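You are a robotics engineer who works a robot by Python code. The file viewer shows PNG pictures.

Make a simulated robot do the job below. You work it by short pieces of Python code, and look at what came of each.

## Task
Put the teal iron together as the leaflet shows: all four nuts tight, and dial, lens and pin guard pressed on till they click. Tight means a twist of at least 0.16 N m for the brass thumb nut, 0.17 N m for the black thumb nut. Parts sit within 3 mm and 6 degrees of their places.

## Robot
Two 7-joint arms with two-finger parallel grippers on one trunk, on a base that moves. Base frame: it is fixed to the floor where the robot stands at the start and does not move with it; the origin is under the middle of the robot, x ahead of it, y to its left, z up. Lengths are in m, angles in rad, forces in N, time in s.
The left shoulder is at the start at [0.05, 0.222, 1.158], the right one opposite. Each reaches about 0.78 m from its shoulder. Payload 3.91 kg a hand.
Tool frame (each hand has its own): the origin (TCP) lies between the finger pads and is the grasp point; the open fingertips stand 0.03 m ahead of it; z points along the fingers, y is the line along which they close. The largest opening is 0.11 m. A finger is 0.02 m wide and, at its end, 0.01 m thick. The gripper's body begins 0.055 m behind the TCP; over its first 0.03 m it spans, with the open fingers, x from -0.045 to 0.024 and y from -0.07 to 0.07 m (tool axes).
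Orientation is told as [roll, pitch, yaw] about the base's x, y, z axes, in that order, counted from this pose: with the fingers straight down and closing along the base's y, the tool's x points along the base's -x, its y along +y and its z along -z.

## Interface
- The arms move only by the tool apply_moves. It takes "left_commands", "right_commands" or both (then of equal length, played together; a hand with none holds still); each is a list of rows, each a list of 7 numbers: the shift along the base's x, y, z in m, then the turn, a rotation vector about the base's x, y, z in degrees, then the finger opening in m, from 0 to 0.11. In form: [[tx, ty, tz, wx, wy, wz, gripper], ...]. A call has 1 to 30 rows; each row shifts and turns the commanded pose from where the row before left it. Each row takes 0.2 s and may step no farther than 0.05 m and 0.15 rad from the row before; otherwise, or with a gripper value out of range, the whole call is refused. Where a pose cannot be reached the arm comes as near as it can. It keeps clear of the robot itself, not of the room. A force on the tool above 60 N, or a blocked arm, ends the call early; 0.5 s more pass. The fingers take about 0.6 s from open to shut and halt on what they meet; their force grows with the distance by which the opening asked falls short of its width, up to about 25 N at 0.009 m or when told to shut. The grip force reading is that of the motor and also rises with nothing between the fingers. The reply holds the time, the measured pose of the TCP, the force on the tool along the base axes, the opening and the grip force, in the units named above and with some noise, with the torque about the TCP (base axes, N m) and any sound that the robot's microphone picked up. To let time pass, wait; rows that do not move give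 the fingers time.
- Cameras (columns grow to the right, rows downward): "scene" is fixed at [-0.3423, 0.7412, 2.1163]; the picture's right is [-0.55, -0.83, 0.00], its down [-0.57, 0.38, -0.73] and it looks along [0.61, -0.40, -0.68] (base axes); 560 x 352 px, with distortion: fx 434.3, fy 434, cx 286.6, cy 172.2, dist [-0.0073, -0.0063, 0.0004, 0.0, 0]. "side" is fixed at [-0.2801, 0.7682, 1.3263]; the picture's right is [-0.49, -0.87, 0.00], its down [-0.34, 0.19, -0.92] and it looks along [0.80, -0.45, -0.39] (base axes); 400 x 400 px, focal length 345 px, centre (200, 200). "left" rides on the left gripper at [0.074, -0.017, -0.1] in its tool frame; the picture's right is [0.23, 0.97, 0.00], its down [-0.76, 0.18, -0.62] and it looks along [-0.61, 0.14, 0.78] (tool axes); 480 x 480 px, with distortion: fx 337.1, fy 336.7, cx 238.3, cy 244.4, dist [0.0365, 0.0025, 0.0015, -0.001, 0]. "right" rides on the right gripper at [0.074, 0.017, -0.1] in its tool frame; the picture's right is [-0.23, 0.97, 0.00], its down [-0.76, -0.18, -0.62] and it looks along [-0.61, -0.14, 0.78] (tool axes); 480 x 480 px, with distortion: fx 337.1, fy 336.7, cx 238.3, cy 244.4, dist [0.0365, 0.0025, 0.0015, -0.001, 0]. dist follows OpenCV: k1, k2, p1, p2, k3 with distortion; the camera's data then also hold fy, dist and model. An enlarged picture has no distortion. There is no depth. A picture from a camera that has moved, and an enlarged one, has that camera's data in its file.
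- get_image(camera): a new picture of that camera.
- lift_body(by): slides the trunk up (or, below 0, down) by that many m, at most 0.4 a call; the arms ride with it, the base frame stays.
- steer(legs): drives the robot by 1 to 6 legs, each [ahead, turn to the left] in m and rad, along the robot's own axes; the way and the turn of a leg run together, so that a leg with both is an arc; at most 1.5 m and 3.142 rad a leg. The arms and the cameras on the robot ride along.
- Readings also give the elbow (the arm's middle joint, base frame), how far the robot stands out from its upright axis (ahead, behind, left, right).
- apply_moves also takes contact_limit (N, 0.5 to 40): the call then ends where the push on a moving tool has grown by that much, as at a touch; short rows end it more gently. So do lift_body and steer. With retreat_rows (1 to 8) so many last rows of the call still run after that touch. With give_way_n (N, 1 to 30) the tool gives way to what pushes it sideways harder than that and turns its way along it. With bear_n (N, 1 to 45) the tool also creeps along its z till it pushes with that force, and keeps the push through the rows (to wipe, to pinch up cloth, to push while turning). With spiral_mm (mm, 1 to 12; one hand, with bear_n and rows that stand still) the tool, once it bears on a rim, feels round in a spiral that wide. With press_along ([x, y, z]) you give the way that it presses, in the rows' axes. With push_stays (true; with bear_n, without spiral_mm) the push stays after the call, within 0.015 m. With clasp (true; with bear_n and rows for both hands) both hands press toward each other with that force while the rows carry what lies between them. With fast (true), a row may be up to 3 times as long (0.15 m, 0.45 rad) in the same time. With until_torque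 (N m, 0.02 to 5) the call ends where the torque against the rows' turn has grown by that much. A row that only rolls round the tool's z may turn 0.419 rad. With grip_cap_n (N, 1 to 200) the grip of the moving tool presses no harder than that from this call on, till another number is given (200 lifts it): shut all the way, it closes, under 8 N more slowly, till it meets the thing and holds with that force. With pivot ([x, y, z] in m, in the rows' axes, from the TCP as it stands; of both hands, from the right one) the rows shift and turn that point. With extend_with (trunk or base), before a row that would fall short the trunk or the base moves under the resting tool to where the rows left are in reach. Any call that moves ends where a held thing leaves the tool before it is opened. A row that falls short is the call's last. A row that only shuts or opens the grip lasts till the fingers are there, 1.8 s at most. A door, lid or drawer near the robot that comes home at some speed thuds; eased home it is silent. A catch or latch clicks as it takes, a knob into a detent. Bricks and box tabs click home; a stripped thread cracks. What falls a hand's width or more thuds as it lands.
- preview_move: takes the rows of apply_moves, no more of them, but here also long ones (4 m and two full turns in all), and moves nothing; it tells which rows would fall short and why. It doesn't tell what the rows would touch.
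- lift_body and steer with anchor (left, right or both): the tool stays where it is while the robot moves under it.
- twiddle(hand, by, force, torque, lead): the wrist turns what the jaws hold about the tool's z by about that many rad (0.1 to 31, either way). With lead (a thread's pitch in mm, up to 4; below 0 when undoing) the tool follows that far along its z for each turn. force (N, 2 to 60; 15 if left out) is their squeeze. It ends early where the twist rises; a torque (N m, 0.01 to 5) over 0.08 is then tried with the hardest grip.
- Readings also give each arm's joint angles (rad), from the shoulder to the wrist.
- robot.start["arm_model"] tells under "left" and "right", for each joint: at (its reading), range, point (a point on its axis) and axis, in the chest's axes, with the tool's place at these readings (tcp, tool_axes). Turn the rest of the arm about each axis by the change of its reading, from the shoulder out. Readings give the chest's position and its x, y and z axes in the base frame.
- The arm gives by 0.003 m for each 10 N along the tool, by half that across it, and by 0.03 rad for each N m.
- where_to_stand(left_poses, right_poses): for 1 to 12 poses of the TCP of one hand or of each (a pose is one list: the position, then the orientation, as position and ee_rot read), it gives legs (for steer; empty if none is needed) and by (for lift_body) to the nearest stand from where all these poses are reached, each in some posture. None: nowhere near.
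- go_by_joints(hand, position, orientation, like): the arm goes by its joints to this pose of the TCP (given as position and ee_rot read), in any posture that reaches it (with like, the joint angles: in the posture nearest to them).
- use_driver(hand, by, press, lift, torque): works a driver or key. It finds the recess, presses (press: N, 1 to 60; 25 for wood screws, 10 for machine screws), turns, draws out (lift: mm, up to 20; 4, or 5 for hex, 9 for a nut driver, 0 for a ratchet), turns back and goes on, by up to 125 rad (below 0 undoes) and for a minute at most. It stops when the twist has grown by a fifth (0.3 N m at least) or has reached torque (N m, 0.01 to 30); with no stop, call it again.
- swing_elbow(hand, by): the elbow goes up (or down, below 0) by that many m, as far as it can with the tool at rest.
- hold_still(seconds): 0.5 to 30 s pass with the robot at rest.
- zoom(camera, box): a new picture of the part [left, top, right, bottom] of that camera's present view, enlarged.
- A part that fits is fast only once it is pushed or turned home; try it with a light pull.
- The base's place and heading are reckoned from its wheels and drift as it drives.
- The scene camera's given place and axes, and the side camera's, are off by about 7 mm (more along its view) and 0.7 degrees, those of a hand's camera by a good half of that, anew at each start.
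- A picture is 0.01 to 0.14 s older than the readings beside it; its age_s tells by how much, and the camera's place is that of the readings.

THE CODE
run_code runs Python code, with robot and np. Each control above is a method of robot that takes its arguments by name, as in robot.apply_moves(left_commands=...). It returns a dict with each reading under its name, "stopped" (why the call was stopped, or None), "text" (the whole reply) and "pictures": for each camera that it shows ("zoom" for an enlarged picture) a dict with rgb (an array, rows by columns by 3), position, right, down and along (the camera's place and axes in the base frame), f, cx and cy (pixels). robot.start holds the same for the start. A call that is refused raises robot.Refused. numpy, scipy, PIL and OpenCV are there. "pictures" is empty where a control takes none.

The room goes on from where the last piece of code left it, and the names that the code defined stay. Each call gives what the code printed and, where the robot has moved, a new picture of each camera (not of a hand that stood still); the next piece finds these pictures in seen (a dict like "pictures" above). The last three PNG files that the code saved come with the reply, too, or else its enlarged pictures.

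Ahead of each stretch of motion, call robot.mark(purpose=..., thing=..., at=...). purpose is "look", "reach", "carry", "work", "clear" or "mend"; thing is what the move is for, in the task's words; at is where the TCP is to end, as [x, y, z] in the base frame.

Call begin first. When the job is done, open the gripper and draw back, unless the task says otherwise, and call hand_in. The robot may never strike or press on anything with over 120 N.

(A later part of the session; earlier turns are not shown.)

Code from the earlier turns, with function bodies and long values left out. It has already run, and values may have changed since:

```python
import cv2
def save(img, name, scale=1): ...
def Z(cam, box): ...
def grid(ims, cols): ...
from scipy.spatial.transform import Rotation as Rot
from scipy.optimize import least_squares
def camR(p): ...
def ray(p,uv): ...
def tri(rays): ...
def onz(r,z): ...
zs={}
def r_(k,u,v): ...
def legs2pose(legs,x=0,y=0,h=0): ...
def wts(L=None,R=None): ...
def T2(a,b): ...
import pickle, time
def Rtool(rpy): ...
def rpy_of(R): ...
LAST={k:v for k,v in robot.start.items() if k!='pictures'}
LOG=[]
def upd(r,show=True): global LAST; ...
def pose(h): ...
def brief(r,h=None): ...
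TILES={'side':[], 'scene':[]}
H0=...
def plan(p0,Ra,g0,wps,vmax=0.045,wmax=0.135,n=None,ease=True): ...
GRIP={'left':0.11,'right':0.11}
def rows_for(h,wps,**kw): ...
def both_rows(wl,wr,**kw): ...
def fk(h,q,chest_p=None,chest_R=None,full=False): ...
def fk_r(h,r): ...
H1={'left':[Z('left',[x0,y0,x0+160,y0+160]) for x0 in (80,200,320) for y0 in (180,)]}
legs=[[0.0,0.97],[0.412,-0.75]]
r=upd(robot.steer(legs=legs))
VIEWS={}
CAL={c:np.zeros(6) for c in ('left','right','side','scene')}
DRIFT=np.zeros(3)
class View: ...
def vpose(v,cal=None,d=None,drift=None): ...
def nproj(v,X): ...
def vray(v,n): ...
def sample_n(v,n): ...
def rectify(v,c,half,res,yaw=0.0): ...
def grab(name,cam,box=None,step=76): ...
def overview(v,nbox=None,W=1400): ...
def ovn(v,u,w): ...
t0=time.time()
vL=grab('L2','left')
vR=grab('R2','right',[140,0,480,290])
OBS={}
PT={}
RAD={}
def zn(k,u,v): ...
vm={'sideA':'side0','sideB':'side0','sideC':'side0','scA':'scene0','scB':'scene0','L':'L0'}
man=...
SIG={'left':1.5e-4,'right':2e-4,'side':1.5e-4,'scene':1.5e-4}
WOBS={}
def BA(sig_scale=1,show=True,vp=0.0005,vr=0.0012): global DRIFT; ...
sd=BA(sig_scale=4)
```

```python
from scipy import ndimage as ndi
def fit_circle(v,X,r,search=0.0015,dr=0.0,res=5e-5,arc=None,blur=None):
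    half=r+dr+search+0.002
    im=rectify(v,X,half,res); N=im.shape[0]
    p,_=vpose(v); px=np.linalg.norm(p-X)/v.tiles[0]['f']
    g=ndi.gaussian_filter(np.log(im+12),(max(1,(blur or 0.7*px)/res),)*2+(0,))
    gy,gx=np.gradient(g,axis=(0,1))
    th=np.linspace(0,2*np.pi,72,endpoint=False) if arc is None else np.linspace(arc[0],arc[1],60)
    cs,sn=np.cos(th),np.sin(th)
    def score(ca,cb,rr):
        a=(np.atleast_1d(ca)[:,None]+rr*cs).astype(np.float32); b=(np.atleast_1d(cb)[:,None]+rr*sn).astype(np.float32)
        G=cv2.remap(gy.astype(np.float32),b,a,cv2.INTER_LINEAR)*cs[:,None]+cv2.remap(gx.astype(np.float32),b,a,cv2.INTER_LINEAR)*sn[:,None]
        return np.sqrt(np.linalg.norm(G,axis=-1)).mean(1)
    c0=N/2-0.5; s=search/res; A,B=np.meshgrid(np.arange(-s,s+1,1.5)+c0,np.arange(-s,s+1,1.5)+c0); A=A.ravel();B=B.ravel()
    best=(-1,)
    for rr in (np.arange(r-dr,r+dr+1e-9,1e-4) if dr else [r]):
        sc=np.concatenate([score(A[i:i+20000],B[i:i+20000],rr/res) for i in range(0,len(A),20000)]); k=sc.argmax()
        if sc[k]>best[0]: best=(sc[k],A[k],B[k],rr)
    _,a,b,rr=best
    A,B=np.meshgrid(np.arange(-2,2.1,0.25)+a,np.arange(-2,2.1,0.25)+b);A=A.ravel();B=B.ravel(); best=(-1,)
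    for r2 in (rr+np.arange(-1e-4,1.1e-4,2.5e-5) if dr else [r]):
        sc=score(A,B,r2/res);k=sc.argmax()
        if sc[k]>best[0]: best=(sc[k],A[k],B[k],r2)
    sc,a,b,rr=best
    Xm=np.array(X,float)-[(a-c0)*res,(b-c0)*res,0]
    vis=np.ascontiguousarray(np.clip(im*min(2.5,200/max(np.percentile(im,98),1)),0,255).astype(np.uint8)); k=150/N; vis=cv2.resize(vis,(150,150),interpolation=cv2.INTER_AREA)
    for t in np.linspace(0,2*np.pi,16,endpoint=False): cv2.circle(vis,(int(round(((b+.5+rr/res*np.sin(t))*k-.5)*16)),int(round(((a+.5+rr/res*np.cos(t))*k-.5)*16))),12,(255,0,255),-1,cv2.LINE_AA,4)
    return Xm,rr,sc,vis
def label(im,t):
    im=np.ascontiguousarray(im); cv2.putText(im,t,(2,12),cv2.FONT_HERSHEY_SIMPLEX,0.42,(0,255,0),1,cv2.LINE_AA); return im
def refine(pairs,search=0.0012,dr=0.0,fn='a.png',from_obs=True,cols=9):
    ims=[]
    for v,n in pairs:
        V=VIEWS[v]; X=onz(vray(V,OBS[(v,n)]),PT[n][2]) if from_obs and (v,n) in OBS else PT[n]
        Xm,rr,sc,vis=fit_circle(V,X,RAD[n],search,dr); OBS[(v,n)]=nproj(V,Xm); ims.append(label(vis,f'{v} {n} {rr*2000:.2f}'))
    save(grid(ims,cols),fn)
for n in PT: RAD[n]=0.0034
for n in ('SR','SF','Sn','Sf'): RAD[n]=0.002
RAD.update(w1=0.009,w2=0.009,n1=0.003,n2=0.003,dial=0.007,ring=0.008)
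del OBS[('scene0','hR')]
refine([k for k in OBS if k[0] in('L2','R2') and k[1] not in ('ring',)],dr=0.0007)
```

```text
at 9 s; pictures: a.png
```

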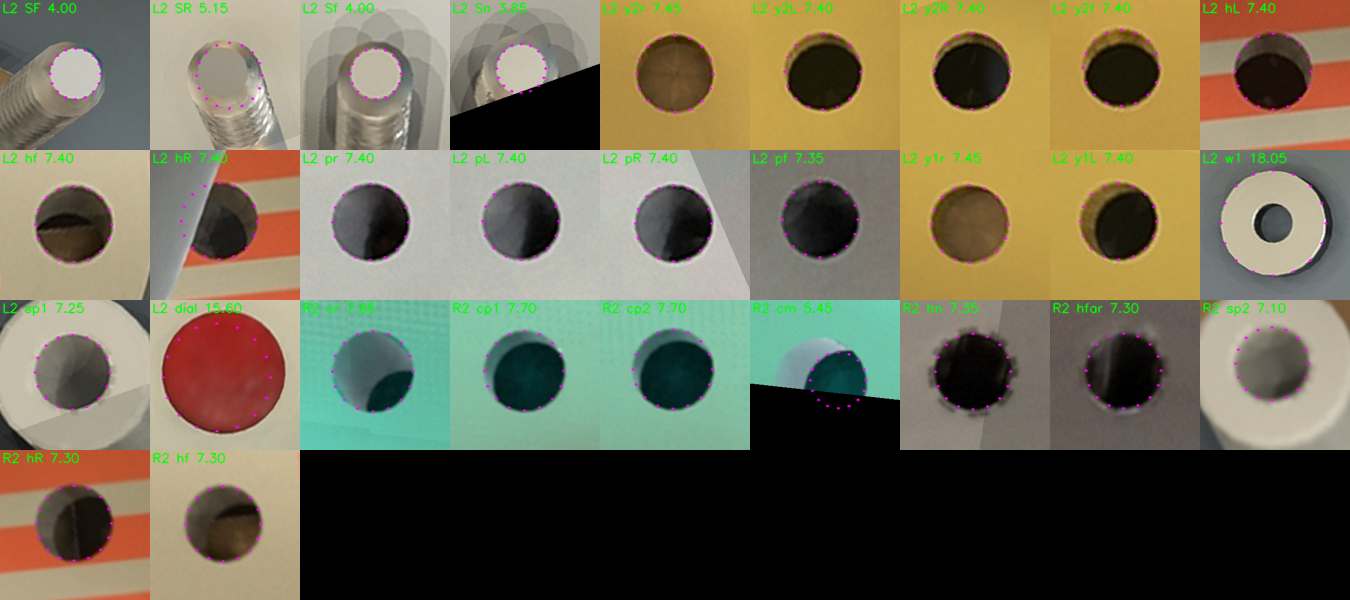

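```python
for n in PT:
    if n[0] in 'yhp' : RAD[n]=0.0037
RAD.update(cr=0.0039,cf=0.0039,cm=0.0039,cl=0.0039,cp1=0.00385,cp2=0.00385,sp1=0.0036,sp2=0.0036,dial=0.009,n1=0.0031,n2=0.0031)
for k in [('L2','hR'),('R2','cm')]: del OBS[k]
OBS[('L2','SR')]=ovn(vL,701,263); OBS[('L2','dial')]=ovn(vL,45,549)
PT.pop('ring'); OBS={k:o for k,o in OBS.items() if k[1]!='ring'}
pairs=[k for k in OBS if k[0] in ('side0','scene0','L0')]+[('L2','SR'),('L2','dial')]
pairs+=[('scene0',n) for n in ('pf','y2r','y2L','y2R','y2f','hL','hR')]+[('scene1',n) for n in ('hr','hL','SR','SF','Sn','Sf','dial')]+[('L1',n) for n in ('w2','cl')]+[('R0','w2')]
refine([p for p in pairs if p[0] not in('L1','R0')],search=0.0012,cols=10)
refine([p for p in pairs if p[0] in('L1','R0')],search=0.005,fn='b.png')
```

```text
at 9 s; pictures: a.png, b.png
```

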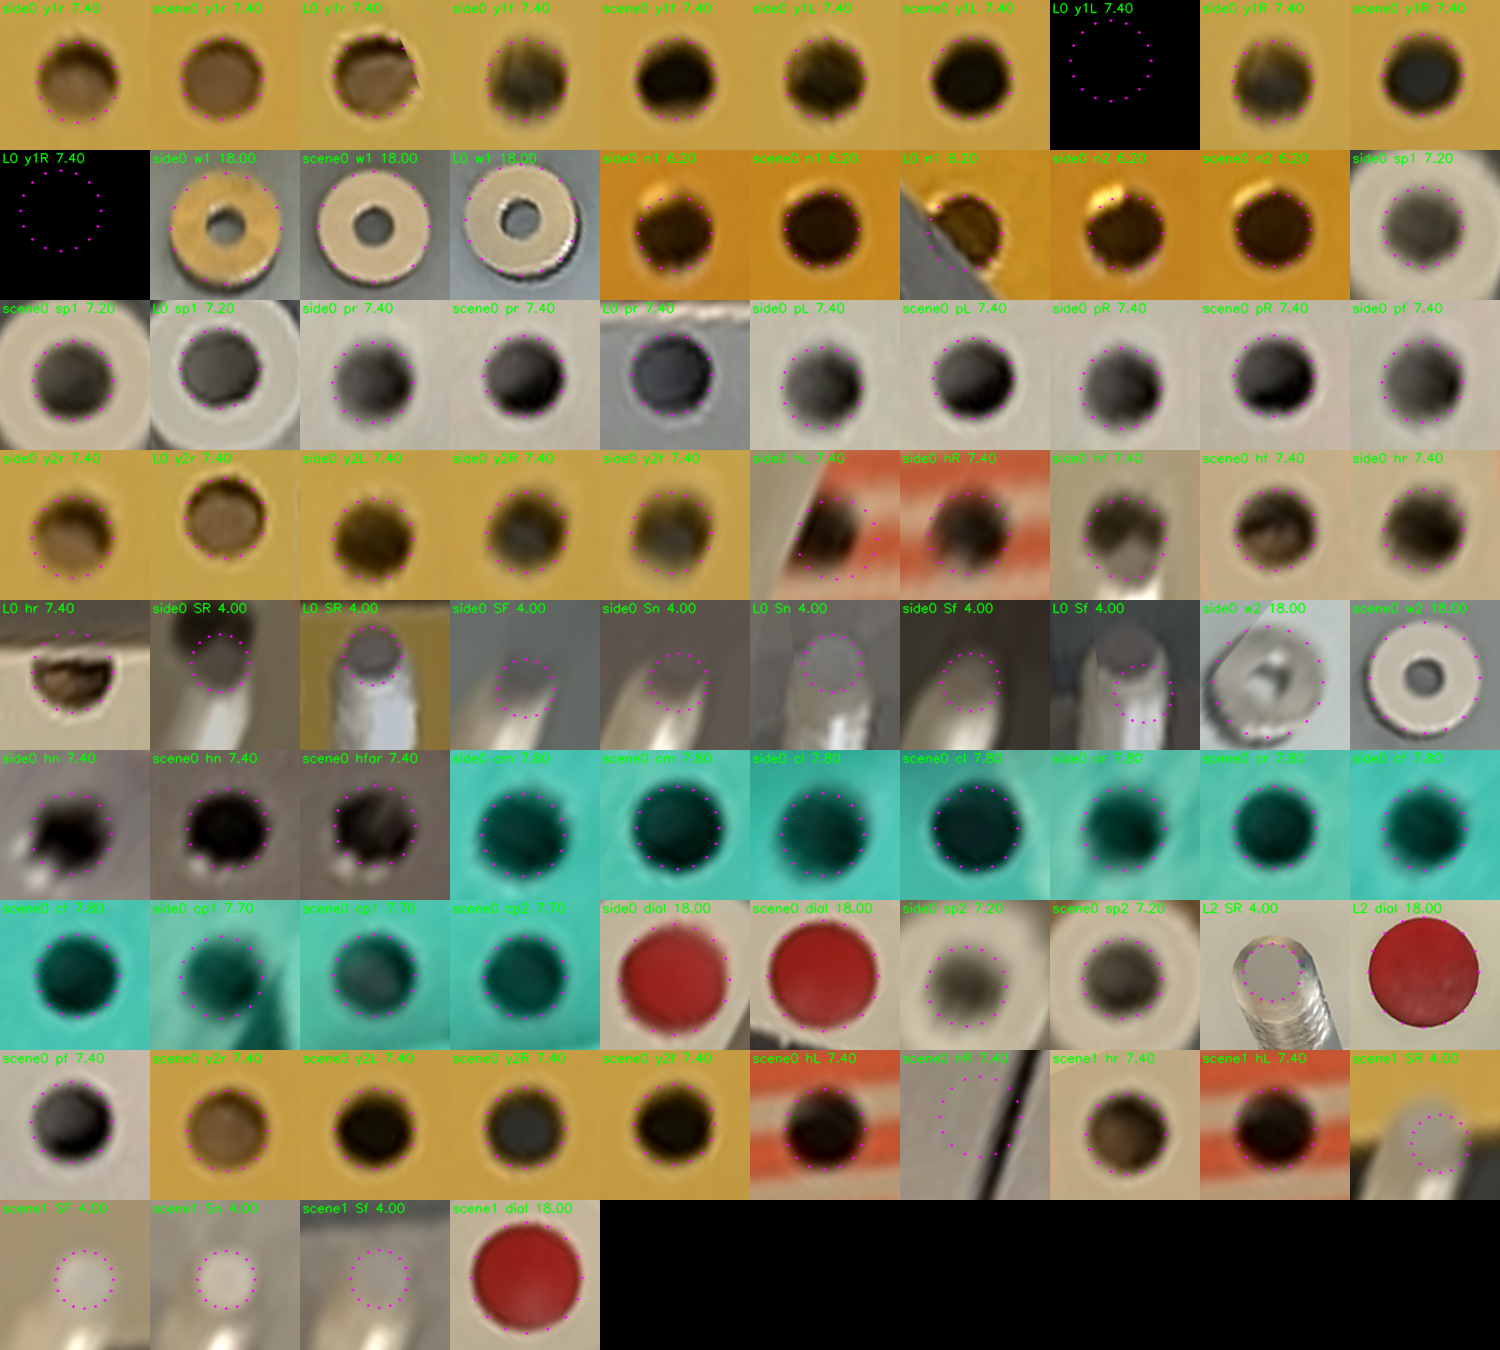

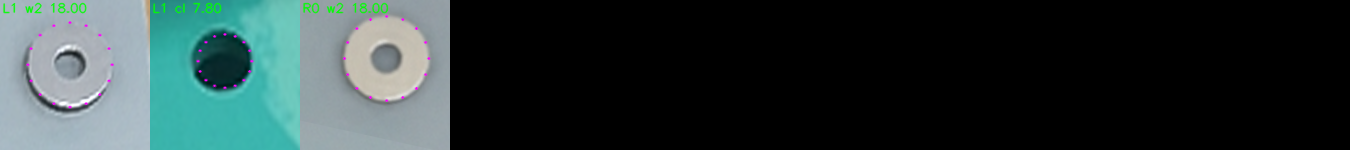

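```python
for k in [('L0','y1L'),('L0','y1R'),('L0','n1'),('side0','hL'),('side0','hf'),('L0','hr'),('L0','Sf'),('scene0','hR'),('scene1','SR'),('L0','y1r'),('side0','w2')]: OBS.pop(k,None)
RAD.update(cl=0.0044,cm=0.0043,dial=0.00875)
refine([k for k in OBS if k[1] in ('cl','cm','dial')],fn='c.png')
for k in OBS:
    if k[0]=='side0' and k[1][0]=='S': WOBS[k]=0.5
LEVEL=[['y1r','y1f','y1L','y1R','y2r','y2f','y2L','y2R'],['pr','pf','pL','pR'],['hr','hf','hL','hR'],['cr','cf','cm'],['cp1','cp2','cl'],['SR','SF'],['Sn','Sf'],['w1','w2'],['sp1','sp2'],['n1','n2'],['hn','hfar']]
def BA(sig_scale=1,show=True,vp=0.0005,vr=0.0012,only=None):
    global DRIFT
    cnt={}
    for (v,n) in OBS: cnt[n]=cnt.get(n,0)+1
    names=[n for n in PT if cnt.get(n,0)>=2]; obs=[(v,n,o) for (v,n),o in OBS.items() if n in names]
    hv=[v for v in VIEWS if VIEWS[v].cam in ('left','right') and any(a==v for a,_,_ in obs)]
    cams=list(CAL); ni={n:i for i,n in enumerate(names)}
    lv=[[ni[n] for n in g if n in ni] for g in LEVEL]; lv=[g for g in lv if len(g)>1]
    byv={}
    for v,n,o in obs: byv.setdefault(v,[]).append((ni[n],o,WOBS.get((v,n),1.0)))
    byv={v:(np.array([a[0] for a in l]),np.array([a[1] for a in l]),np.array([a[2] for a in l])) for v,l in byv.items()}
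    x0=np.concatenate([CAL[c] for c in cams]+[DRIFT]+[VIEWS[v].d for v in hv]+[PT[n] for n in names]); o1=27; o2=o1+6*len(hv)
    def res(x,raw=False):
        P=x[o2:].reshape(-1,3); out=[]; rw={}
        for v,(ii,oo,ww) in byv.items():
            V=VIEWS[v]; ci=cams.index(V.cam)
            d=x[o1+6*hv.index(v):o1+6*hv.index(v)+6] if v in hv else np.zeros(6)
            p,R=vpose(V,x[6*ci:6*ci+6],d,x[24:27]); Y=(P[ii]-p)@R; e=Y[:,:2]/Y[:,2:]-oo
            if raw: rw[v]=[(names[i],round(float(np.linalg.norm(k)*y*1000),2)) for i,k,y in zip(ii,e,Y[:,2])]
            e=e*ww[:,None]/np.hypot(SIG[V.cam]*sig_scale,0.00005/Y[:,2:]); m=np.linalg.norm(e,axis=1,keepdims=True)
            out.append((e/(1+(m/3)**2)**0.25).ravel())
        if raw: return rw
        for ci,c in enumerate(cams):
            s=(0.005,0.003) if c in ('left','right') else (0.01,0.007)
            out.append(x[6*ci:6*ci+3]/s[0]); out.append(x[6*ci+3:6*ci+6]/s[1])
        out.append(x[24:27]/0.02)
        for g in lv: out.append((P[g,2]-P[g,2].mean())/0.00015)
        D=x[o1:o2].reshape(-1,6); out.append((D[:,:3]/vr).ravel()); out.append((D[:,3:]/vp).ravel())
        for f in EXTRA: out.append(np.atleast_1d(f({c:x[6*ci:6*ci+6] for ci,c in enumerate(cams)},lambda n:P[ni[n]])))
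        return np.concatenate(out)
    s=least_squares(res,x0,x_scale=0.001,method='lm',max_nfev=12*len(x0)); x=s.x
    for ci,c in enumerate(cams): CAL[c]=x[6*ci:6*ci+6].copy()
    DRIFT=x[24:27].copy()
    for i,v in enumerate(hv): VIEWS[v].d=x[o1+6*i:o1+6*i+6].copy()
    for n,i in ni.items(): PT[n]=x[o2+3*i:o2+3*i+3].copy()
    C=np.linalg.pinv(s.jac.T@s.jac); sd=np.sqrt(np.diag(C))
    if show:
        print('cost',s.cost,'n',len(s.fun)-len(x))
        for ci,c in enumerate(cams): print(c,np.round(CAL[c]*1000,2),'sd',np.round(sd[6*ci:6*ci+6]*1000,1))
        print('drift',DRIFT)
        rw=res(x,True)
        for v in rw:
            e=np.array([a[1] for a in rw[v]]); print(v,'d',np.round(VIEWS[v].d*1000,1),'n',len(e),'med mm',np.round(np.median(e),2),'worst',sorted(rw[v],key=lambda a:-a[1])[:3])
    return {n:sd[o2+3*i:o2+3*i+3] for n,i in ni.items()}
EXTRA=[]
sd=BA()
for n in PT: print(n,PT[n],np.round(sd[n]*1000,1) if n in sd else '')
for a,b in (('SR','SF'),('y2r','y2f'),('y1r','y1f'),('pr','pf'),('cr','cf'),('hn','hfar'),('Sn','Sf'),('y2R','y2L')):
    d=PT[b]-PT[a]; print(a,b,np.linalg.norm(d),np.arctan2(d[1],d[0]))
def topview(v,c,half,res,yaw=0,tick=0.01,gain=1.0):
    im=np.ascontiguousarray(np.clip(rectify(v,c,half,res,yaw)*gain,0,255).astype(np.uint8)); H,W=im.shape[:2]
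    ov=im.copy()
    for k in range(-40,41):
        a=int(round(H/2-k*tick/res-.5)); b=int(round(W/2-k*tick/res-.5)); col=(0,255,255) if k==0 else (255,255,255)
        if 0<=a<H: cv2.line(ov,(0,a),(W,a),col,1); cv2.putText(im,f'{k*tick*1000:.0f}',(2,a-2),0,0.4,(0,255,0),1)
        if 0<=b<W: cv2.line(ov,(b,0),(b,H),col,1); cv2.putText(im,f'{k*tick*1000:.0f}',(b+2,12),0,0.4,(0,255,0),1)
    return cv2.addWeighted(im,0.72,ov,0.28,0)
d=PT['y2f']-PT['y2r']; yaw2=np.arctan2(d[1],d[0])
save(topview(vL,PT['y2r']+[0.05*np.cos(yaw2),0.05*np.sin(yaw2),0],(0.12,0.09),0.0002,yaw2),'a.png')
```

```text
cost 17.01311702462619 n 131
left [-2.77  1.81  3.77 -1.55 -1.29 -4.58] sd [1.6 1.8 2.  2.  2.  2.1]
right [ 2.92  3.41 -4.48  0.89  0.95  3.39] sd [3.  2.8 2.4 2.2 2.2 2.2]
side [ 3.36 -1.93  1.51 -4.83  0.78  5.33] sd [0.9 2.3 1.2 2.8 2.3 2.8]
scene [ 0.72 -9.84 -4.57 -6.67  2.41 -0.95] sd [1.3 2.1 1.8 3.3 2.8 3.8]
drift [0.0005 0.0127 0.0076]
side0 d [0. 0. 0. 0. 0. 0.] n 30 med mm 0.05 worst [('SF', 0.39), ('SR', 0.33), ('Sn', 0.33)]
scene0 d [0. 0. 0. 0. 0. 0.] n 29 med mm 0.07 worst [('pf', 0.17), ('sp2', 0.16), ('dial', 0.13)]
L0 d [-0.9 -0.3  0.5  0.3 -0.1 -0.3] n 6 med mm 0.04 worst [('w1', 0.07), ('y2r', 0.07), ('Sn', 0.05)]
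L2 d [ 1.8  0.1 -0.1 -0.3  0.2  0.4] n 19 med mm 0.01 worst [('pf', 0.05), ('y2r', 0.03), ('Sf', 0.02)]
R2 d [-0.6 -0.3 -0.1  0.3 -0.3  0. ] n 8 med mm 0.02 worst [('sp2', 0.03), ('hf', 0.03), ('cp1', 0.02)]
scene1 d [0. 0. 0. 0. 0. 0.] n 6 med mm 0.07 worst [('Sf', 0.24), ('dial', 0.1), ('hr', 0.07)]
L1 d [-0.6  0.4 -0.5 -0.2 -0.3 -0. ] n 2 med mm 0.01 worst [('w2', 0.01), ('cl', 0.01)]
R0 d [ 0.7  0.4  0.4 -0.2  0.3 -0.1] n 1 med mm 0.01 worst [('w2', 0.01)]
y1r [0.696  0.6846 0.8082] [2.5 2.3 2.4]
y1f [0.8053 0.6959 0.8082] [2.7 2.4 2.4]
y1L [0.7235 0.7206 0.8082] [2.5 2.4 2.4]
y1R [0.7303 0.6549 0.8082] [2.5 2.3 2.4]
w1 [0.6261 0.7083 0.7923] [2.4 2.3 2.4]
n1 [0.5737 0.6974 0.802 ] [2.4 2.3 2.4]
n2 [0.5297 0.7043 0.802 ] [2.3 2.3 2.4]
sp1 [0.6478 0.5165 0.8099] [2.3 2.1 2.4]
pr [0.7185 0.5615 0.8147] [2.4 2.2 2.4]
pL [0.7459 0.5975 0.8147] [2.5 2.3 2.4]
pR [0.7528 0.5318 0.8147] [2.5 2.2 2.4]
pf [0.8278 0.5727 0.8147] [2.6 2.3 2.4]
y2r [0.7246 0.4356 0.8082] [2.4 2.2 2.4]
y2L [0.752  0.4717 0.8082] [2.4 2.2 2.4]
y2R [0.7589 0.4059 0.8082] [2.4 2.2 2.4]
y2f [0.834  0.447  0.8082] [2.6 2.3 2.4]
hL [0.7583 0.3536 0.8098] [2.4 2.2 2.4]
hR [0.7651 0.2881 0.8099] [2.5 2.2 2.3]
hf [0.8403 0.329  0.8098] [2.6 2.3 2.3]
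hr [0.7311 0.3176 0.8098] [2.4 2.2 2.3]
SR [0.5921 0.4256 0.923 ] [2.2 2.1 2.2]
SF [0.6035 0.3158 0.923 ] [2.2 2.1 2.2]
Sn [0.5622 0.3911 0.827 ] [2.2 2.  2.3]
Sf [0.6279 0.3979 0.827 ] [2.2 2.1 2.3]
w2 [0.5897 0.0108 0.7923] [2.4 2.3 2.4]
hn [0.7724 0.0617 0.8554] [2.5 2.3 2.3]
hfar [0.882  0.0731 0.8554] [2.8 2.5 2.3]
cm [0.6634 0.1575 0.8392] [2.3 2.2 2.3]
cl [0.5892 0.1419 0.8281] [2.2 2.1 2.3]
cr [0.725  0.1705 0.8392] [2.4 2.2 2.3]
cf [0.6174 0.1479 0.8392] [2.3 2.1 2.3]
cp1 [0.7544 0.1863 0.8281] [2.4 2.2 2.3]
cp2 [0.7583 0.1676 0.8281] [2.5 2.2 2.3]
dial [0.8072 0.2287 0.8052] [2.6 2.3 2.4]
sp2 [0.9162 0.2373 0.8099] [2.8 2.4 2.4]
SR SF 0.1103565034194826 -1.466618081194721
y2r y2f 0.10997349935678268 0.10413482807949732
y1r y1f 0.10983584226644091 0.10317316324491523
pr pf 0.10990507829421978 0.10246296171190863
cr cf 0.10989215668645172 -2.934696105473003
hn hfar 0.11015060274507255 0.10349210236428578
Sn Sf 0.06600643907007053 0.10325733796630628
y2R y2L 0.06611022359608647 1.675796146077947
at 9 s; pictures: c.png, a.png
```

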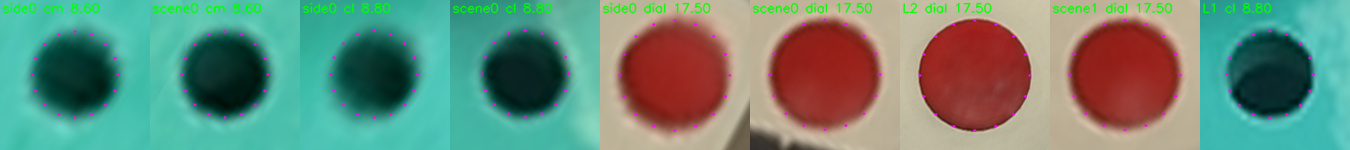

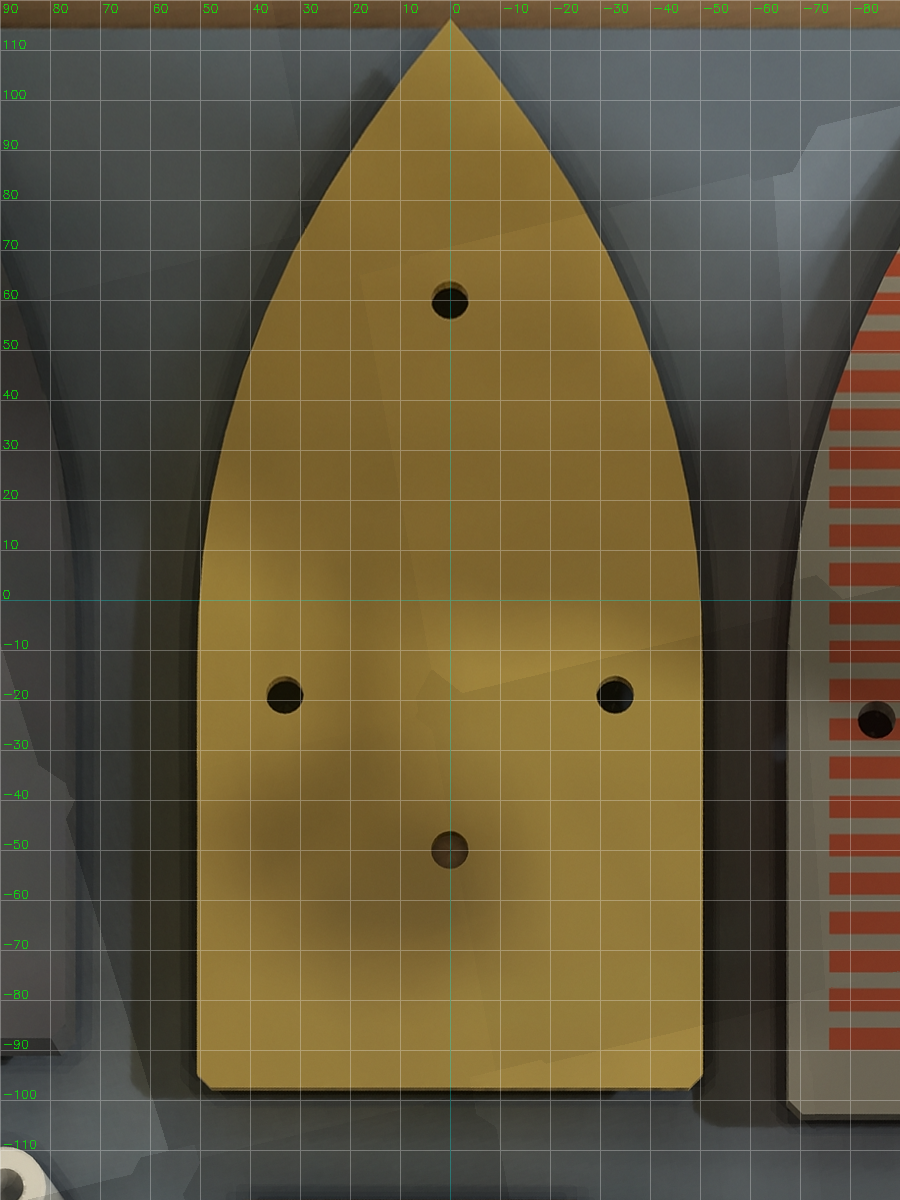

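```python
def nominal(h):
    s=1 if h=='left' else -1
    al=np.array([-0.607,0.1418*s,0.782]); al/=np.linalg.norm(al); ri=np.array([0.2275*s,0.9738,0]); ri-=al*(ri@al); ri/=np.linalg.norm(ri)
    return np.array([0.074,-0.017*s,-0.1]),np.array([ri,np.cross(al,ri),al]).T
for nm,h in (('L2','left'),('R2','right')):
    v=VIEWS[nm]; p,R=fk_r(h,v.read); print(h,R.T@(v.p0-p),(R.T@v.R0).T.ravel()); p,R=pose(h); print('  by reading',R.T@(v.p0-p),(R.T@v.R0).T.ravel())
def cam_in_tool(h,cal=None):
    cal=CAL[h] if cal is None else cal
    p,R=nominal(h); return p+R@cal[3:], R@Rot.from_rotvec(cal[:3]).as_matrix()
def tool_n(h,X,cal=None):
    p,R=cam_in_tool(h,cal); Y=(np.asarray(X,float)-p)@R; return Y[...,:2]/Y[...,2:3]
def gridify(im,a0,b0,res,tick=0.005,sa=1,sb=1):
    im=np.ascontiguousarray(im.astype(np.uint8)); ov=im.copy(); H,W=im.shape[:2]
    for k in range(-60,61):
        a=int(round(sa*(k*tick-a0)/res-.5)); b=int(round(sb*(k*tick-b0)/res-.5)); col=(0,255,255) if k==0 else (255,255,255)
        if 0<=a<H: cv2.line(ov,(0,a),(W,a),col,1); cv2.putText(im,f'{k*tick*1000:.0f}',(2,a-2),0,0.4,(0,255,0),1)
        if 0<=b<W: cv2.line(ov,(b,0),(b,H),col,1); cv2.putText(im,f'{k*tick*1000:.0f}',(b+2,12),0,0.4,(0,255,0),1)
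    return cv2.addWeighted(im,0.75,ov,0.25,0)
def padview(v,y,res=5e-5,grid_=True):
    zz,xx=np.meshgrid(np.arange(-0.01,0.037,res)+res/2,np.arange(-0.017,0.017,res)+res/2,indexing='ij')
    im=sample_n(v,tool_n(v.cam,np.stack([xx,np.full_like(xx,y),zz],-1))); im=np.clip(im*110/np.median(im[200:700,200:480]),0,255)
    return gridify(im,-0.01,-0.017,res) if grid_ else im
vRf=grab('R2f','right',[0,190,150,370])
save(np.hstack([padview(vL,-0.055),padview(vL,0.055)]),'a.png')
save(np.hstack([padview(vRf,-0.055),padview(vR,0.055)]),'b.png')
```

```text
left [ 0.0706 -0.0183 -0.0987] [ 0.2264  0.974   0.0013 -0.7621  0.1779 -0.6225 -0.6066  0.1399  0.7826]
  by reading [ 0.0716 -0.0178 -0.0991] [ 0.2267  0.974   0.0013 -0.7621  0.1783 -0.6225 -0.6065  0.1401  0.7826]
right [ 0.0749  0.0171 -0.1007] [-0.2274  0.9738 -0.0006 -0.7615 -0.1782 -0.6232 -0.607  -0.1413  0.7821]
  by reading [ 0.0748  0.0166 -0.1013] [-0.2254  0.9743 -0.0014 -0.762  -0.1772 -0.6228 -0.607  -0.1393  0.7824]
at 9 s; pictures: a.png, b.png
```

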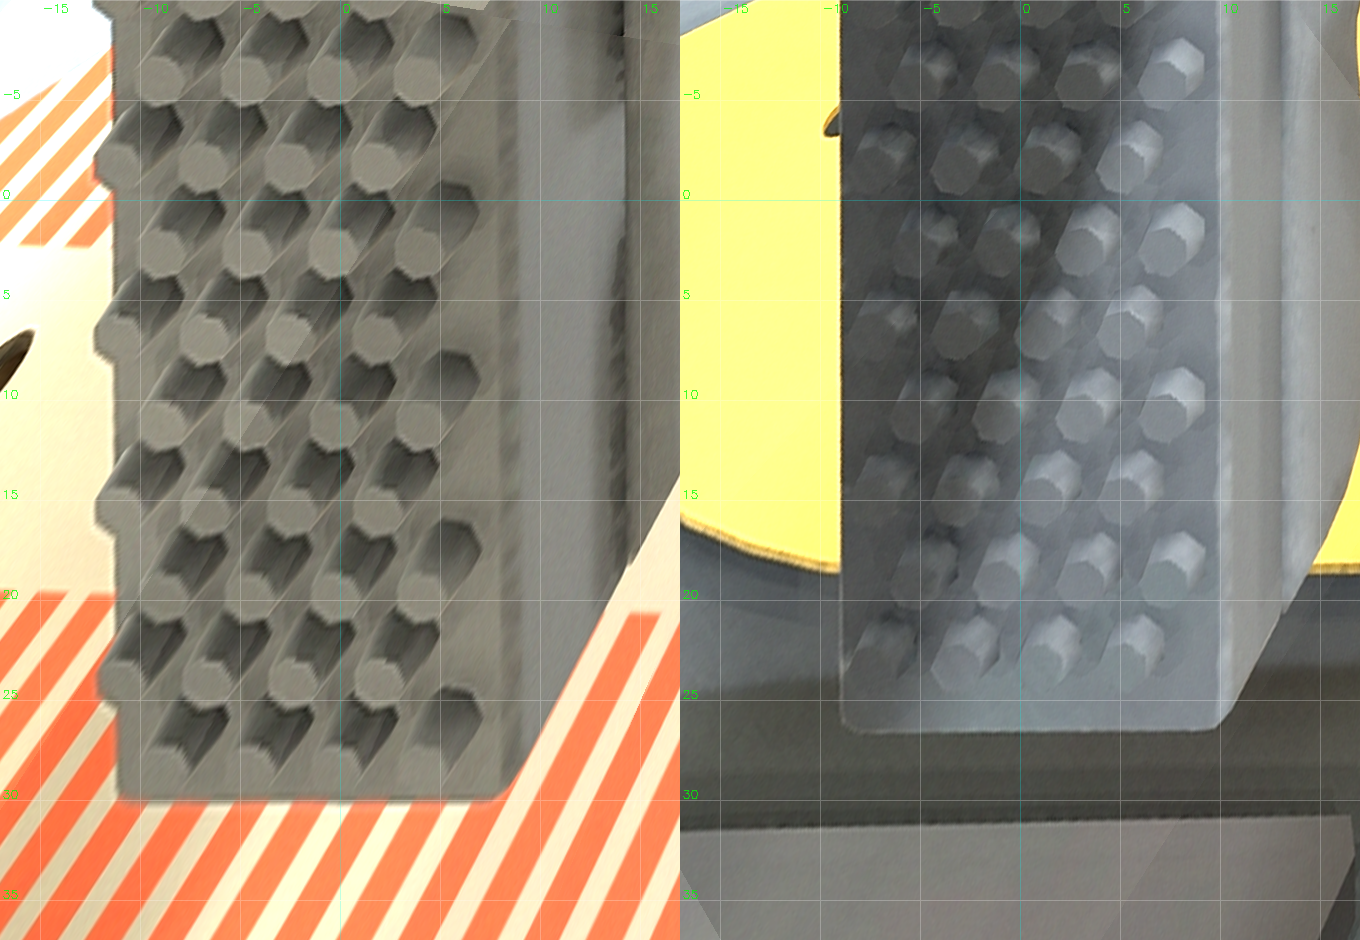

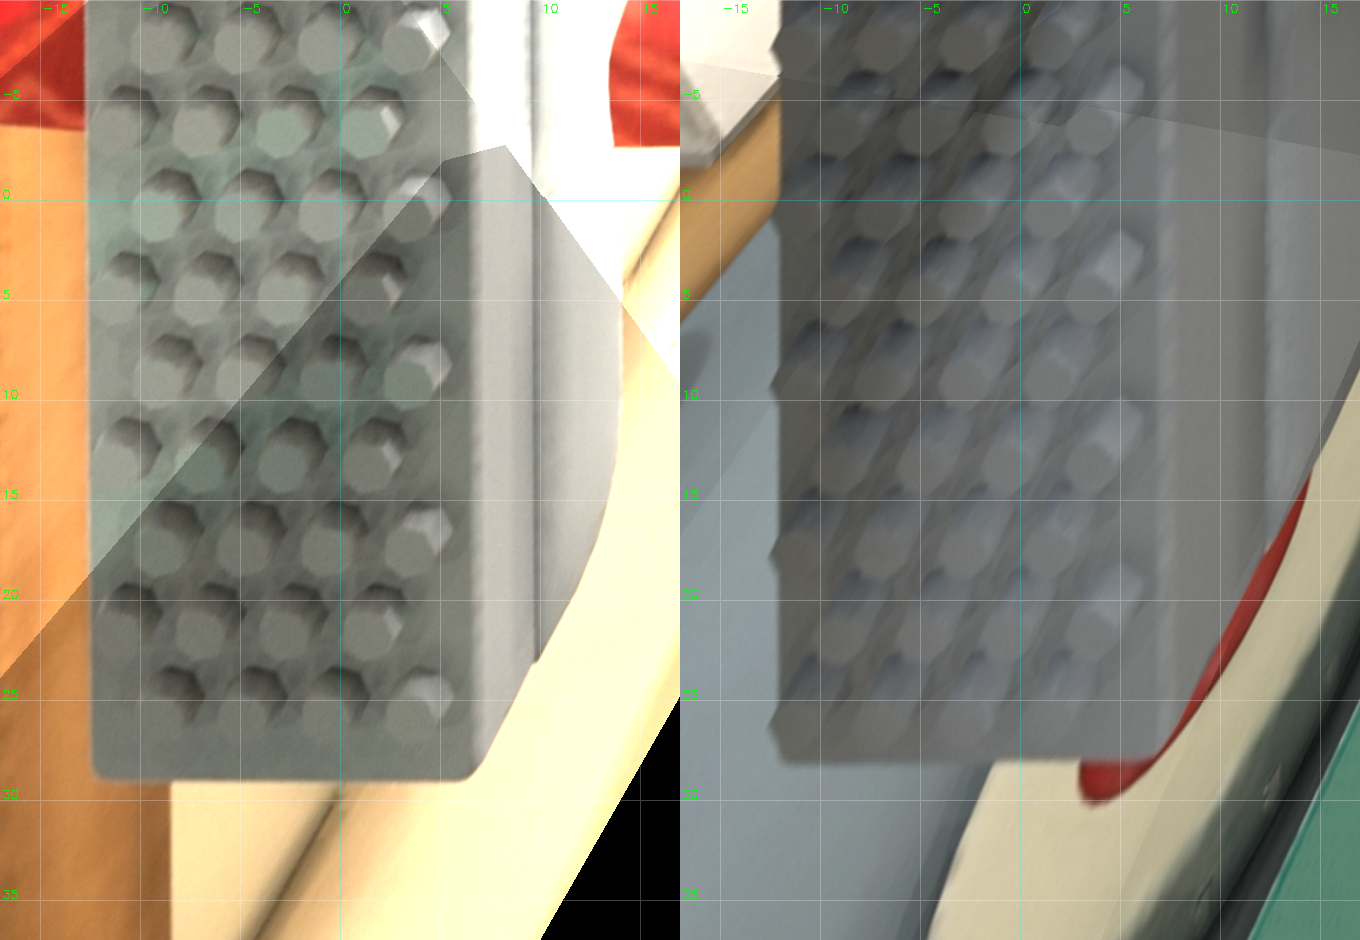

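```python
def padpt(h,y,col,row): return tool_n(h,[-0.017+col*5e-5,y,-0.01+row*5e-5])
PADOBS=[]  # hand, side, gap, kind, normalised
for h,sg,far,near,tip in (('left',-1,[(112.5,60),(117.5,760)],[(498,60),(498,760)],[(200,801),(450,801)]),
                          ('left',1,[(161,60),(160,700)],[(537,60),(537,700)],[(220,733),(500,731)]),
                          ('right',-1,[(85,60),(91,740)],[(468,60),(470,740)],[(130,780),(440,781)]),
                          ('right',1,[(101,30),(98,680)],[(478,30),(476,700)],[(130,764),(380,761)])):
    for kind,l in (('far',far),('near',near),('tip',tip)):
        for c_,r_w in l: PADOBS.append((h,sg,0.11,kind,padpt(h,sg*0.055,c_,r_w)))
PADD=0.0004
def padres(cal,P=None):
    out=[]
    for h,sg,gap,kind,n in PADOBS:
        p,R=cam_in_tool(h,cal[h]); d=R@[n[0],n[1],1]; X=p+d*(sg*(gap/2+PADD)-p[1])/d[1]
        out.append({'far':(X[0]+0.0095)/0.0004,'near':(X[0]-0.0095)/0.0004,'tip':(X[2]-0.0295)/0.0007}[kind])
    return np.array(out)
EXTRA=[padres]
def hand_est(h,rd,campose=None):
    ps=[np.array(rd[h+'_position'],float)];Rs=[Rtool(rd[h+'_ee_rot'])]
    p,R=fk_r(h,rd); ps.append(p); Rs.append(R)
    if campose is not None:
        pn,Rn=nominal(h); R=campose[1]@Rn.T; Rs.append(R); ps.append(campose[0]-R@pn)
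    return np.mean(ps,0),Rot.from_matrix(Rs).mean().as_matrix()
def reprior(v):
    p,R=hand_est(v.cam,v.read,(np.array(v.tiles[0]['position'],float),camR(v.tiles[0]))); pn,Rn=nominal(v.cam); v.p0=p+R@pn; v.R0=R@Rn
for n in ('L0','R0'): VIEWS[n].read={k:x for k,x in robot.start.items() if k!='pictures'}
VIEWS['L1'].read=LOG[-2]
for n in ('L0','R0','L1','L2','R2','R2f'): reprior(VIEWS[n])
def hand_of(v):
    p,R=vpose(v); pc,Rc=cam_in_tool(v.cam); Rt=R@Rc.T; return p-Rt@pc,Rt
sd=BA(vp=0.0007); print(np.round(padres(CAL),1))
for h in ('left','right'): print(h,cam_in_tool(h)[0])
for n in ('SR','SF','Sn','Sf','y2r','y2f','y1r','hr','pr','w1','w2'): print(n,PT[n],np.round(sd[n]*1000,1))
print(hand_of(vL)[0],rpy_of(hand_of(vL)[1]),LAST['left_position'],LAST['left_ee_rot'])
d=PT['SF']-PT['SR']; yawS=np.arctan2(d[1],d[0])
def u_(a): return np.array([np.cos(a),np.sin(a),0])
c=PT['SR']+0.05*u_(yawS); c[2]=PT['SR'][2]-0.124
save(np.hstack([topview(vL,c,(0.13,0.075),0.00025,yawS),topview(VIEWS['scene1'],c,(0.13,0.075),0.00025,yawS)]),'a.png')
save(np.hstack([topview(vL,PT['pr']+0.05*u_(yaw2),(0.13,0.075),0.00025,yaw2,gain=1.6),topview(vL,PT['hr']+0.05*u_(yaw2),(0.13,0.075),0.00025,yaw2)]),'b.png')
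```

```text
cost 13.629795771942343 n 155
left [-3.93  1.46  4.45 -2.07 -2.74 -4.53] sd [1.5 1.4 1.3 0.3 0.3 0.3]
right [ 1.87  3.76 -4.22  0.01 -1.7   1.18] sd [2.5 2.2 1.6 0.4 0.4 0.3]
side [ 3.59 -2.04  2.25 -3.09  2.12  4.08] sd [0.9 1.6 1.  1.9 1.2 2.2]
scene [  1.11 -10.23  -3.76  -4.24   4.85  -1.3 ] sd [1.3 1.6 1.3 2.7 2.2 3. ]
drift [-0.0002  0.0126  0.0076]
side0 d [0. 0. 0. 0. 0. 0.] n 30 med mm 0.06 worst [('SF', 0.42), ('Sn', 0.37), ('SR', 0.36)]
scene0 d [0. 0. 0. 0. 0. 0.] n 29 med mm 0.06 worst [('sp2', 0.18), ('pf', 0.14), ('dial', 0.13)]
L0 d [-0.5 -0.6  0.2  0.2 -0.2 -0. ] n 6 med mm 0.04 worst [('w1', 0.05), ('Sn', 0.05), ('pr', 0.04)]
L2 d [ 0.8  0.4 -0.4 -0.3  0.1  0. ] n 19 med mm 0.01 worst [('pf', 0.04), ('Sf', 0.02), ('Sn', 0.02)]
R2 d [-0.2 -0.1  0.2  0.3 -0.2  0. ] n 8 med mm 0.02 worst [('sp2', 0.03), ('hf', 0.03), ('cp1', 0.02)]
scene1 d [0. 0. 0. 0. 0. 0.] n 6 med mm 0.08 worst [('Sf', 0.23), ('dial', 0.09), ('SF', 0.08)]
L1 d [ 0.1  0.2 -0.  -0.2  0.1  0. ] n 2 med mm 0.01 worst [('w2', 0.01), ('cl', 0.01)]
R0 d [ 0.1  0.1  0.1 -0.1  0.1 -0. ] n 1 med mm 0.0 worst [('w2', 0.0)]
[-0.1  0.3 -0.  -0.2  0.1  0.1 -0.1 -0.3  0.2  0.1  0.  -0.1 -0.5  0.1  0.1  0.2 -0.   0.1  0.  -0.4  0.2 -0.1  0.  -0.2]
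left [ 0.0784 -0.0201 -0.1018]
right [ 0.0746  0.0171 -0.098 ]
SR [0.5894 0.4251 0.9228] [0.6 0.6 0.8]
SF [0.6008 0.3155 0.9228] [0.6 0.6 0.8]
Sn [0.5596 0.3908 0.8269] [0.7 0.6 1. ]
Sf [0.6252 0.3976 0.8268] [0.7 0.6 1. ]
y2r [0.722  0.4352 0.8081] [0.8 0.7 1. ]
y2f [0.8314 0.4465 0.8082] [1.1 0.7 1. ]
y1r [0.6935 0.684  0.8081] [1.  1.1 1. ]
hr [0.7285 0.3172 0.8097] [0.9 0.6 1. ]
pr [0.7159 0.561  0.8147] [0.9 0.8 1. ]
w1 [0.6237 0.7077 0.7923] [0.9 1.1 1. ]
w2 [0.5868 0.011  0.7923] [0.9 0.9 1. ]
[0.6099 0.4326 1.05  ] [-0.0047 -0.0015  0.1155] [0.6098, 0.4325, 1.0502] [-0.005, -0.002, 0.116]
at 9 s; pictures: a.png, b.png
```

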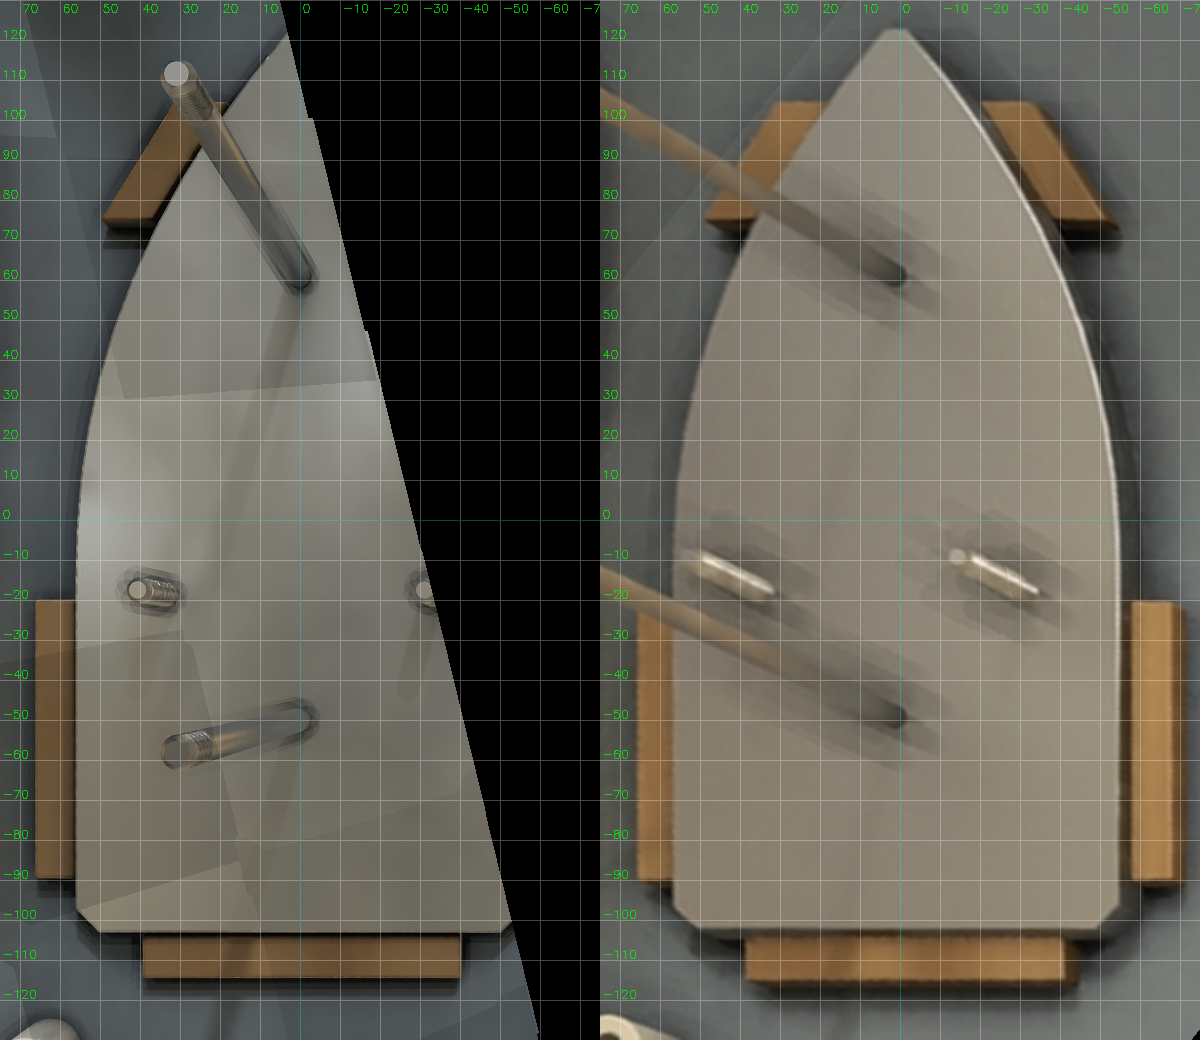

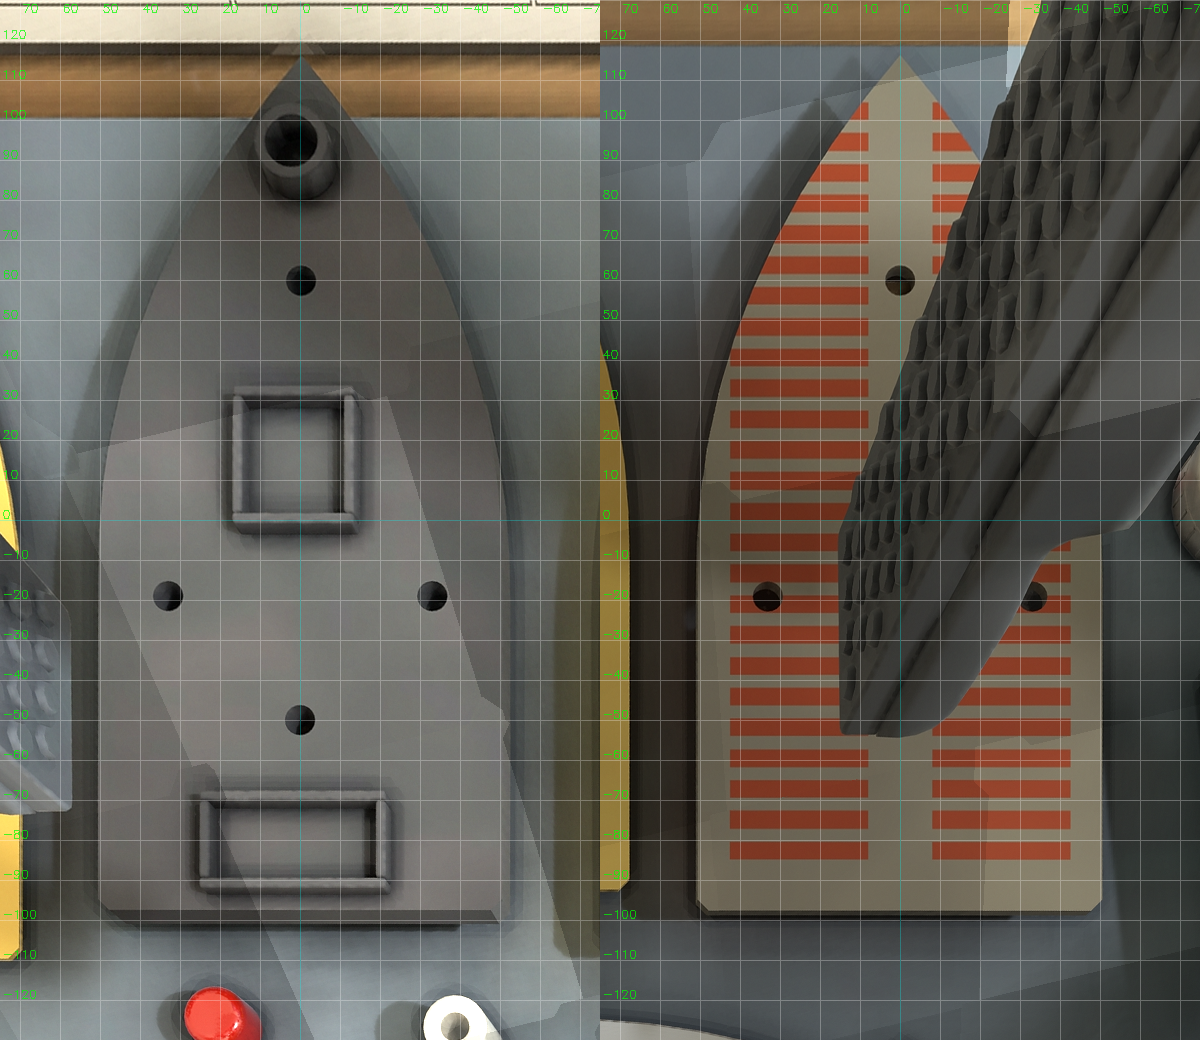

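```python
KD=np.array([0.0365,0.0025,0.0015,-0.001,0]); KH=np.array([[337.1,0,238.3],[0,336.7,244.4],[0,0,1]])
def n2pix(cam,n):
    if cam=='side': return np.array(n)*345+200
    if cam=='scene': return np.array(n)*434.2+[286.6,172.2]
    return cv2.projectPoints(np.array([[n[0],n[1],1.]]),np.zeros(3),np.zeros(3),KH,KD)[0].ravel()
def cur_cam(cam):
    if cam in ('side','scene'): return vpose(VIEWS[cam+'0'])
    p,R=hand_est(cam,LAST); pc,Rc=cam_in_tool(cam); return p+R@pc,R@Rc
def grab_at(name,cam,Xs,rad=0.008,size=None):
    p,R=cur_cam(cam); W,H={'side':(400,400),'scene':(560,352)}.get(cam,(480,480)); w0,h0={'side':(66,66),'scene':(93,58)}.get(cam,(80,80)); boxes=[]
    for X in Xs:
        Y=(np.asarray(X)-p)@R; uv=n2pix(cam,Y[:2]/Y[2]); m=rad/Y[2]*345+2
        if not(0<uv[0]<W and 0<uv[1]<H): continue
        if any(b[0]<=max(uv[0]-m,0) and b[2]>=min(uv[0]+m,W) and b[1]<=max(uv[1]-m,0) and b[3]>=min(uv[1]+m,H) for b in boxes): continue
        k=max(1,(2*m if size is None else size)/h0); w,h=int(w0*k),int(h0*k)
        x0=int(np.clip(uv[0]-w/2,0,W-w)); y0=int(np.clip(uv[1]-h/2,0,H-h)); boxes.append([x0,y0,x0+w,y0+h])
    v=View(name,cam,[Z(cam,b) for b in boxes])
    if cam in ('left','right'): reprior(v)
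    return v
def visible(h,X,gap=None):
    """rough test against picture frame, rail and fingers"""
    p,R=hand_est(h,LAST); T=(np.asarray(X)-p)@R; c,_=cam_in_tool(h); d=T-c; gap=LAST[h+'_finger_gap'] if gap is None else gap
    uv=n2pix(h,tool_n(h,T))
    if not(6<uv[0]<474 and 6<uv[1]<474) or d[2]<=0: return False
    if (c+d*(-0.055-c[2])/d[2])[0]<0.0255: return False
    for z in np.linspace(-0.055,min(0.03,T[2]-1e-4),40):
        q=c+d*(z-c[2])/d[2]
        if abs(q[0])<0.0125 and gap/2-0.002<abs(q[1])<gap/2+(0.012 if z>0 else 0.02): return False
    return True
def pnp(v,vp=0.002,vr=0.003):
    ks=[n for (a,n) in OBS if a==v.name]; X=np.array([PT[n] for n in ks]); O=np.array([OBS[(v.name,n)] for n in ks])
    def f(d,raw=False):
        p,R=vpose(v,d=d); Y=(X-p)@R; e=(Y[:,:2]/Y[:,2:]-O)*Y[:,2:]
        return e if raw else np.r_[e.ravel()/0.00012,d[:3]/vr,d[3:]/vp]
    v.d=least_squares(f,np.zeros(6),x_scale=1e-3,loss='soft_l1').x
    print(v.name,'pnp res mm',dict(zip(ks,np.round(np.linalg.norm(f(v.d,True),axis=1)*1000,2).tolist())),'d',np.round(v.d*1000,1))
def look(name,h,names,extra=(),search=0.003,fn='a.png'):
    names=[n for n in names if visible(h,PT[n])]
    v=grab_at(name,h,[PT[n] for n in names]+list(extra),rad=0.010)
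    for k in [k for k in OBS if k[0]==name]: del OBS[k]
    refine([(name,n) for n in names],search=search,fn=fn); pnp(v)
    p,R=hand_of(v); print(' hand',p,rpy_of(R),'read',LAST[h+'_position'],LAST[h+'_ee_rot']); return v
HP={}
def move(h,wps,start=None,vmax=0.045,wmax=0.135,n=None,ease=True,hold=0,quiet=False,**kw):
    p,R=start if start is not None else hand_est(h,LAST)
    rows=plan(p,R,GRIP[h],wps,vmax,wmax,n,ease); rows+= [[0,0,0,0,0,0,rows[-1][6]]]*hold
    r=upd(robot.apply_moves(**{h+'_commands':rows},**kw)); GRIP[h]=rows[-1][6]
    if not quiet: brief(r,h)
    return r
def pv(h,wps,**kw):
    p,R=hand_est(h,LAST); rows=plan(p,R,GRIP[h],wps,**kw); print(len(rows),robot.preview_move(**{h+'_commands':rows})['text'])
def Ry(yaw): return Rtool([0,0,yaw])
def zed(p,z): return np.array([p[0],p[1],z])
g=zed(PT['y2r']+0.040*u_(yaw2),0.8331)
w=[([0.70,0.436,0.985],None,None),(zed(g,0.865),Ry(yaw2),0.109)]
pv('left',w)
robot.mark(purpose='reach',thing='yellow sheet',at=g.tolist())
r=move('left',w)
v=look('L3','left',['y2r','y2L','y2R','y2f','hr','hL','hf','pr','pR','pf'])
print(g)
```

```text
7 left hand would fall short: row 3, 4, 5, 6, 7 (row 3: joint 1, 2 at its end (1 is at the shoulder); short by 0.017 m and 0.0 rad; another posture of the arm reaches the last pose; with extend_with the robot looks for a place from which the rows are in reach)
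t 10.9 stopped: None
  left [0.6874 0.4407 0.9946] [-0.005 -0.002  0.116] F [0.5, -0.6, 0.2] T [0.0, 0.03, 0.01] gap 0.11 gf 0.0 elbow [0.5257, 0.672, 1.2563]
  | left hand out of reach, approached as far as the arm can: row 3 (row 3: joint 1, 2 at its end (1 is at the shoulder); short by 0.005 m and 0.0 rad)
  | left joints allow a turn about the tool's z of: [4.014, -1.745]
L3 pnp res mm {'y2r': 0.06, 'y2L': 0.02, 'y2R': 0.04, 'y2f': 0.02, 'hr': 0.09, 'hL': 0.08, 'pr': 0.03, 'pR': 0.01, 'pf': 0.03} d [-0.5  0.2  0.1 -0.1 -0.7 -0.2]
 hand [0.6878 0.4398 0.995 ] [-0.0046 -0.0008  0.1156] read [0.6874, 0.4407, 0.9946] [-0.005, -0.002, 0.116]
[0.7618 0.4393 0.8331]
at 11 s; pictures: scene, left, side, a.png
```

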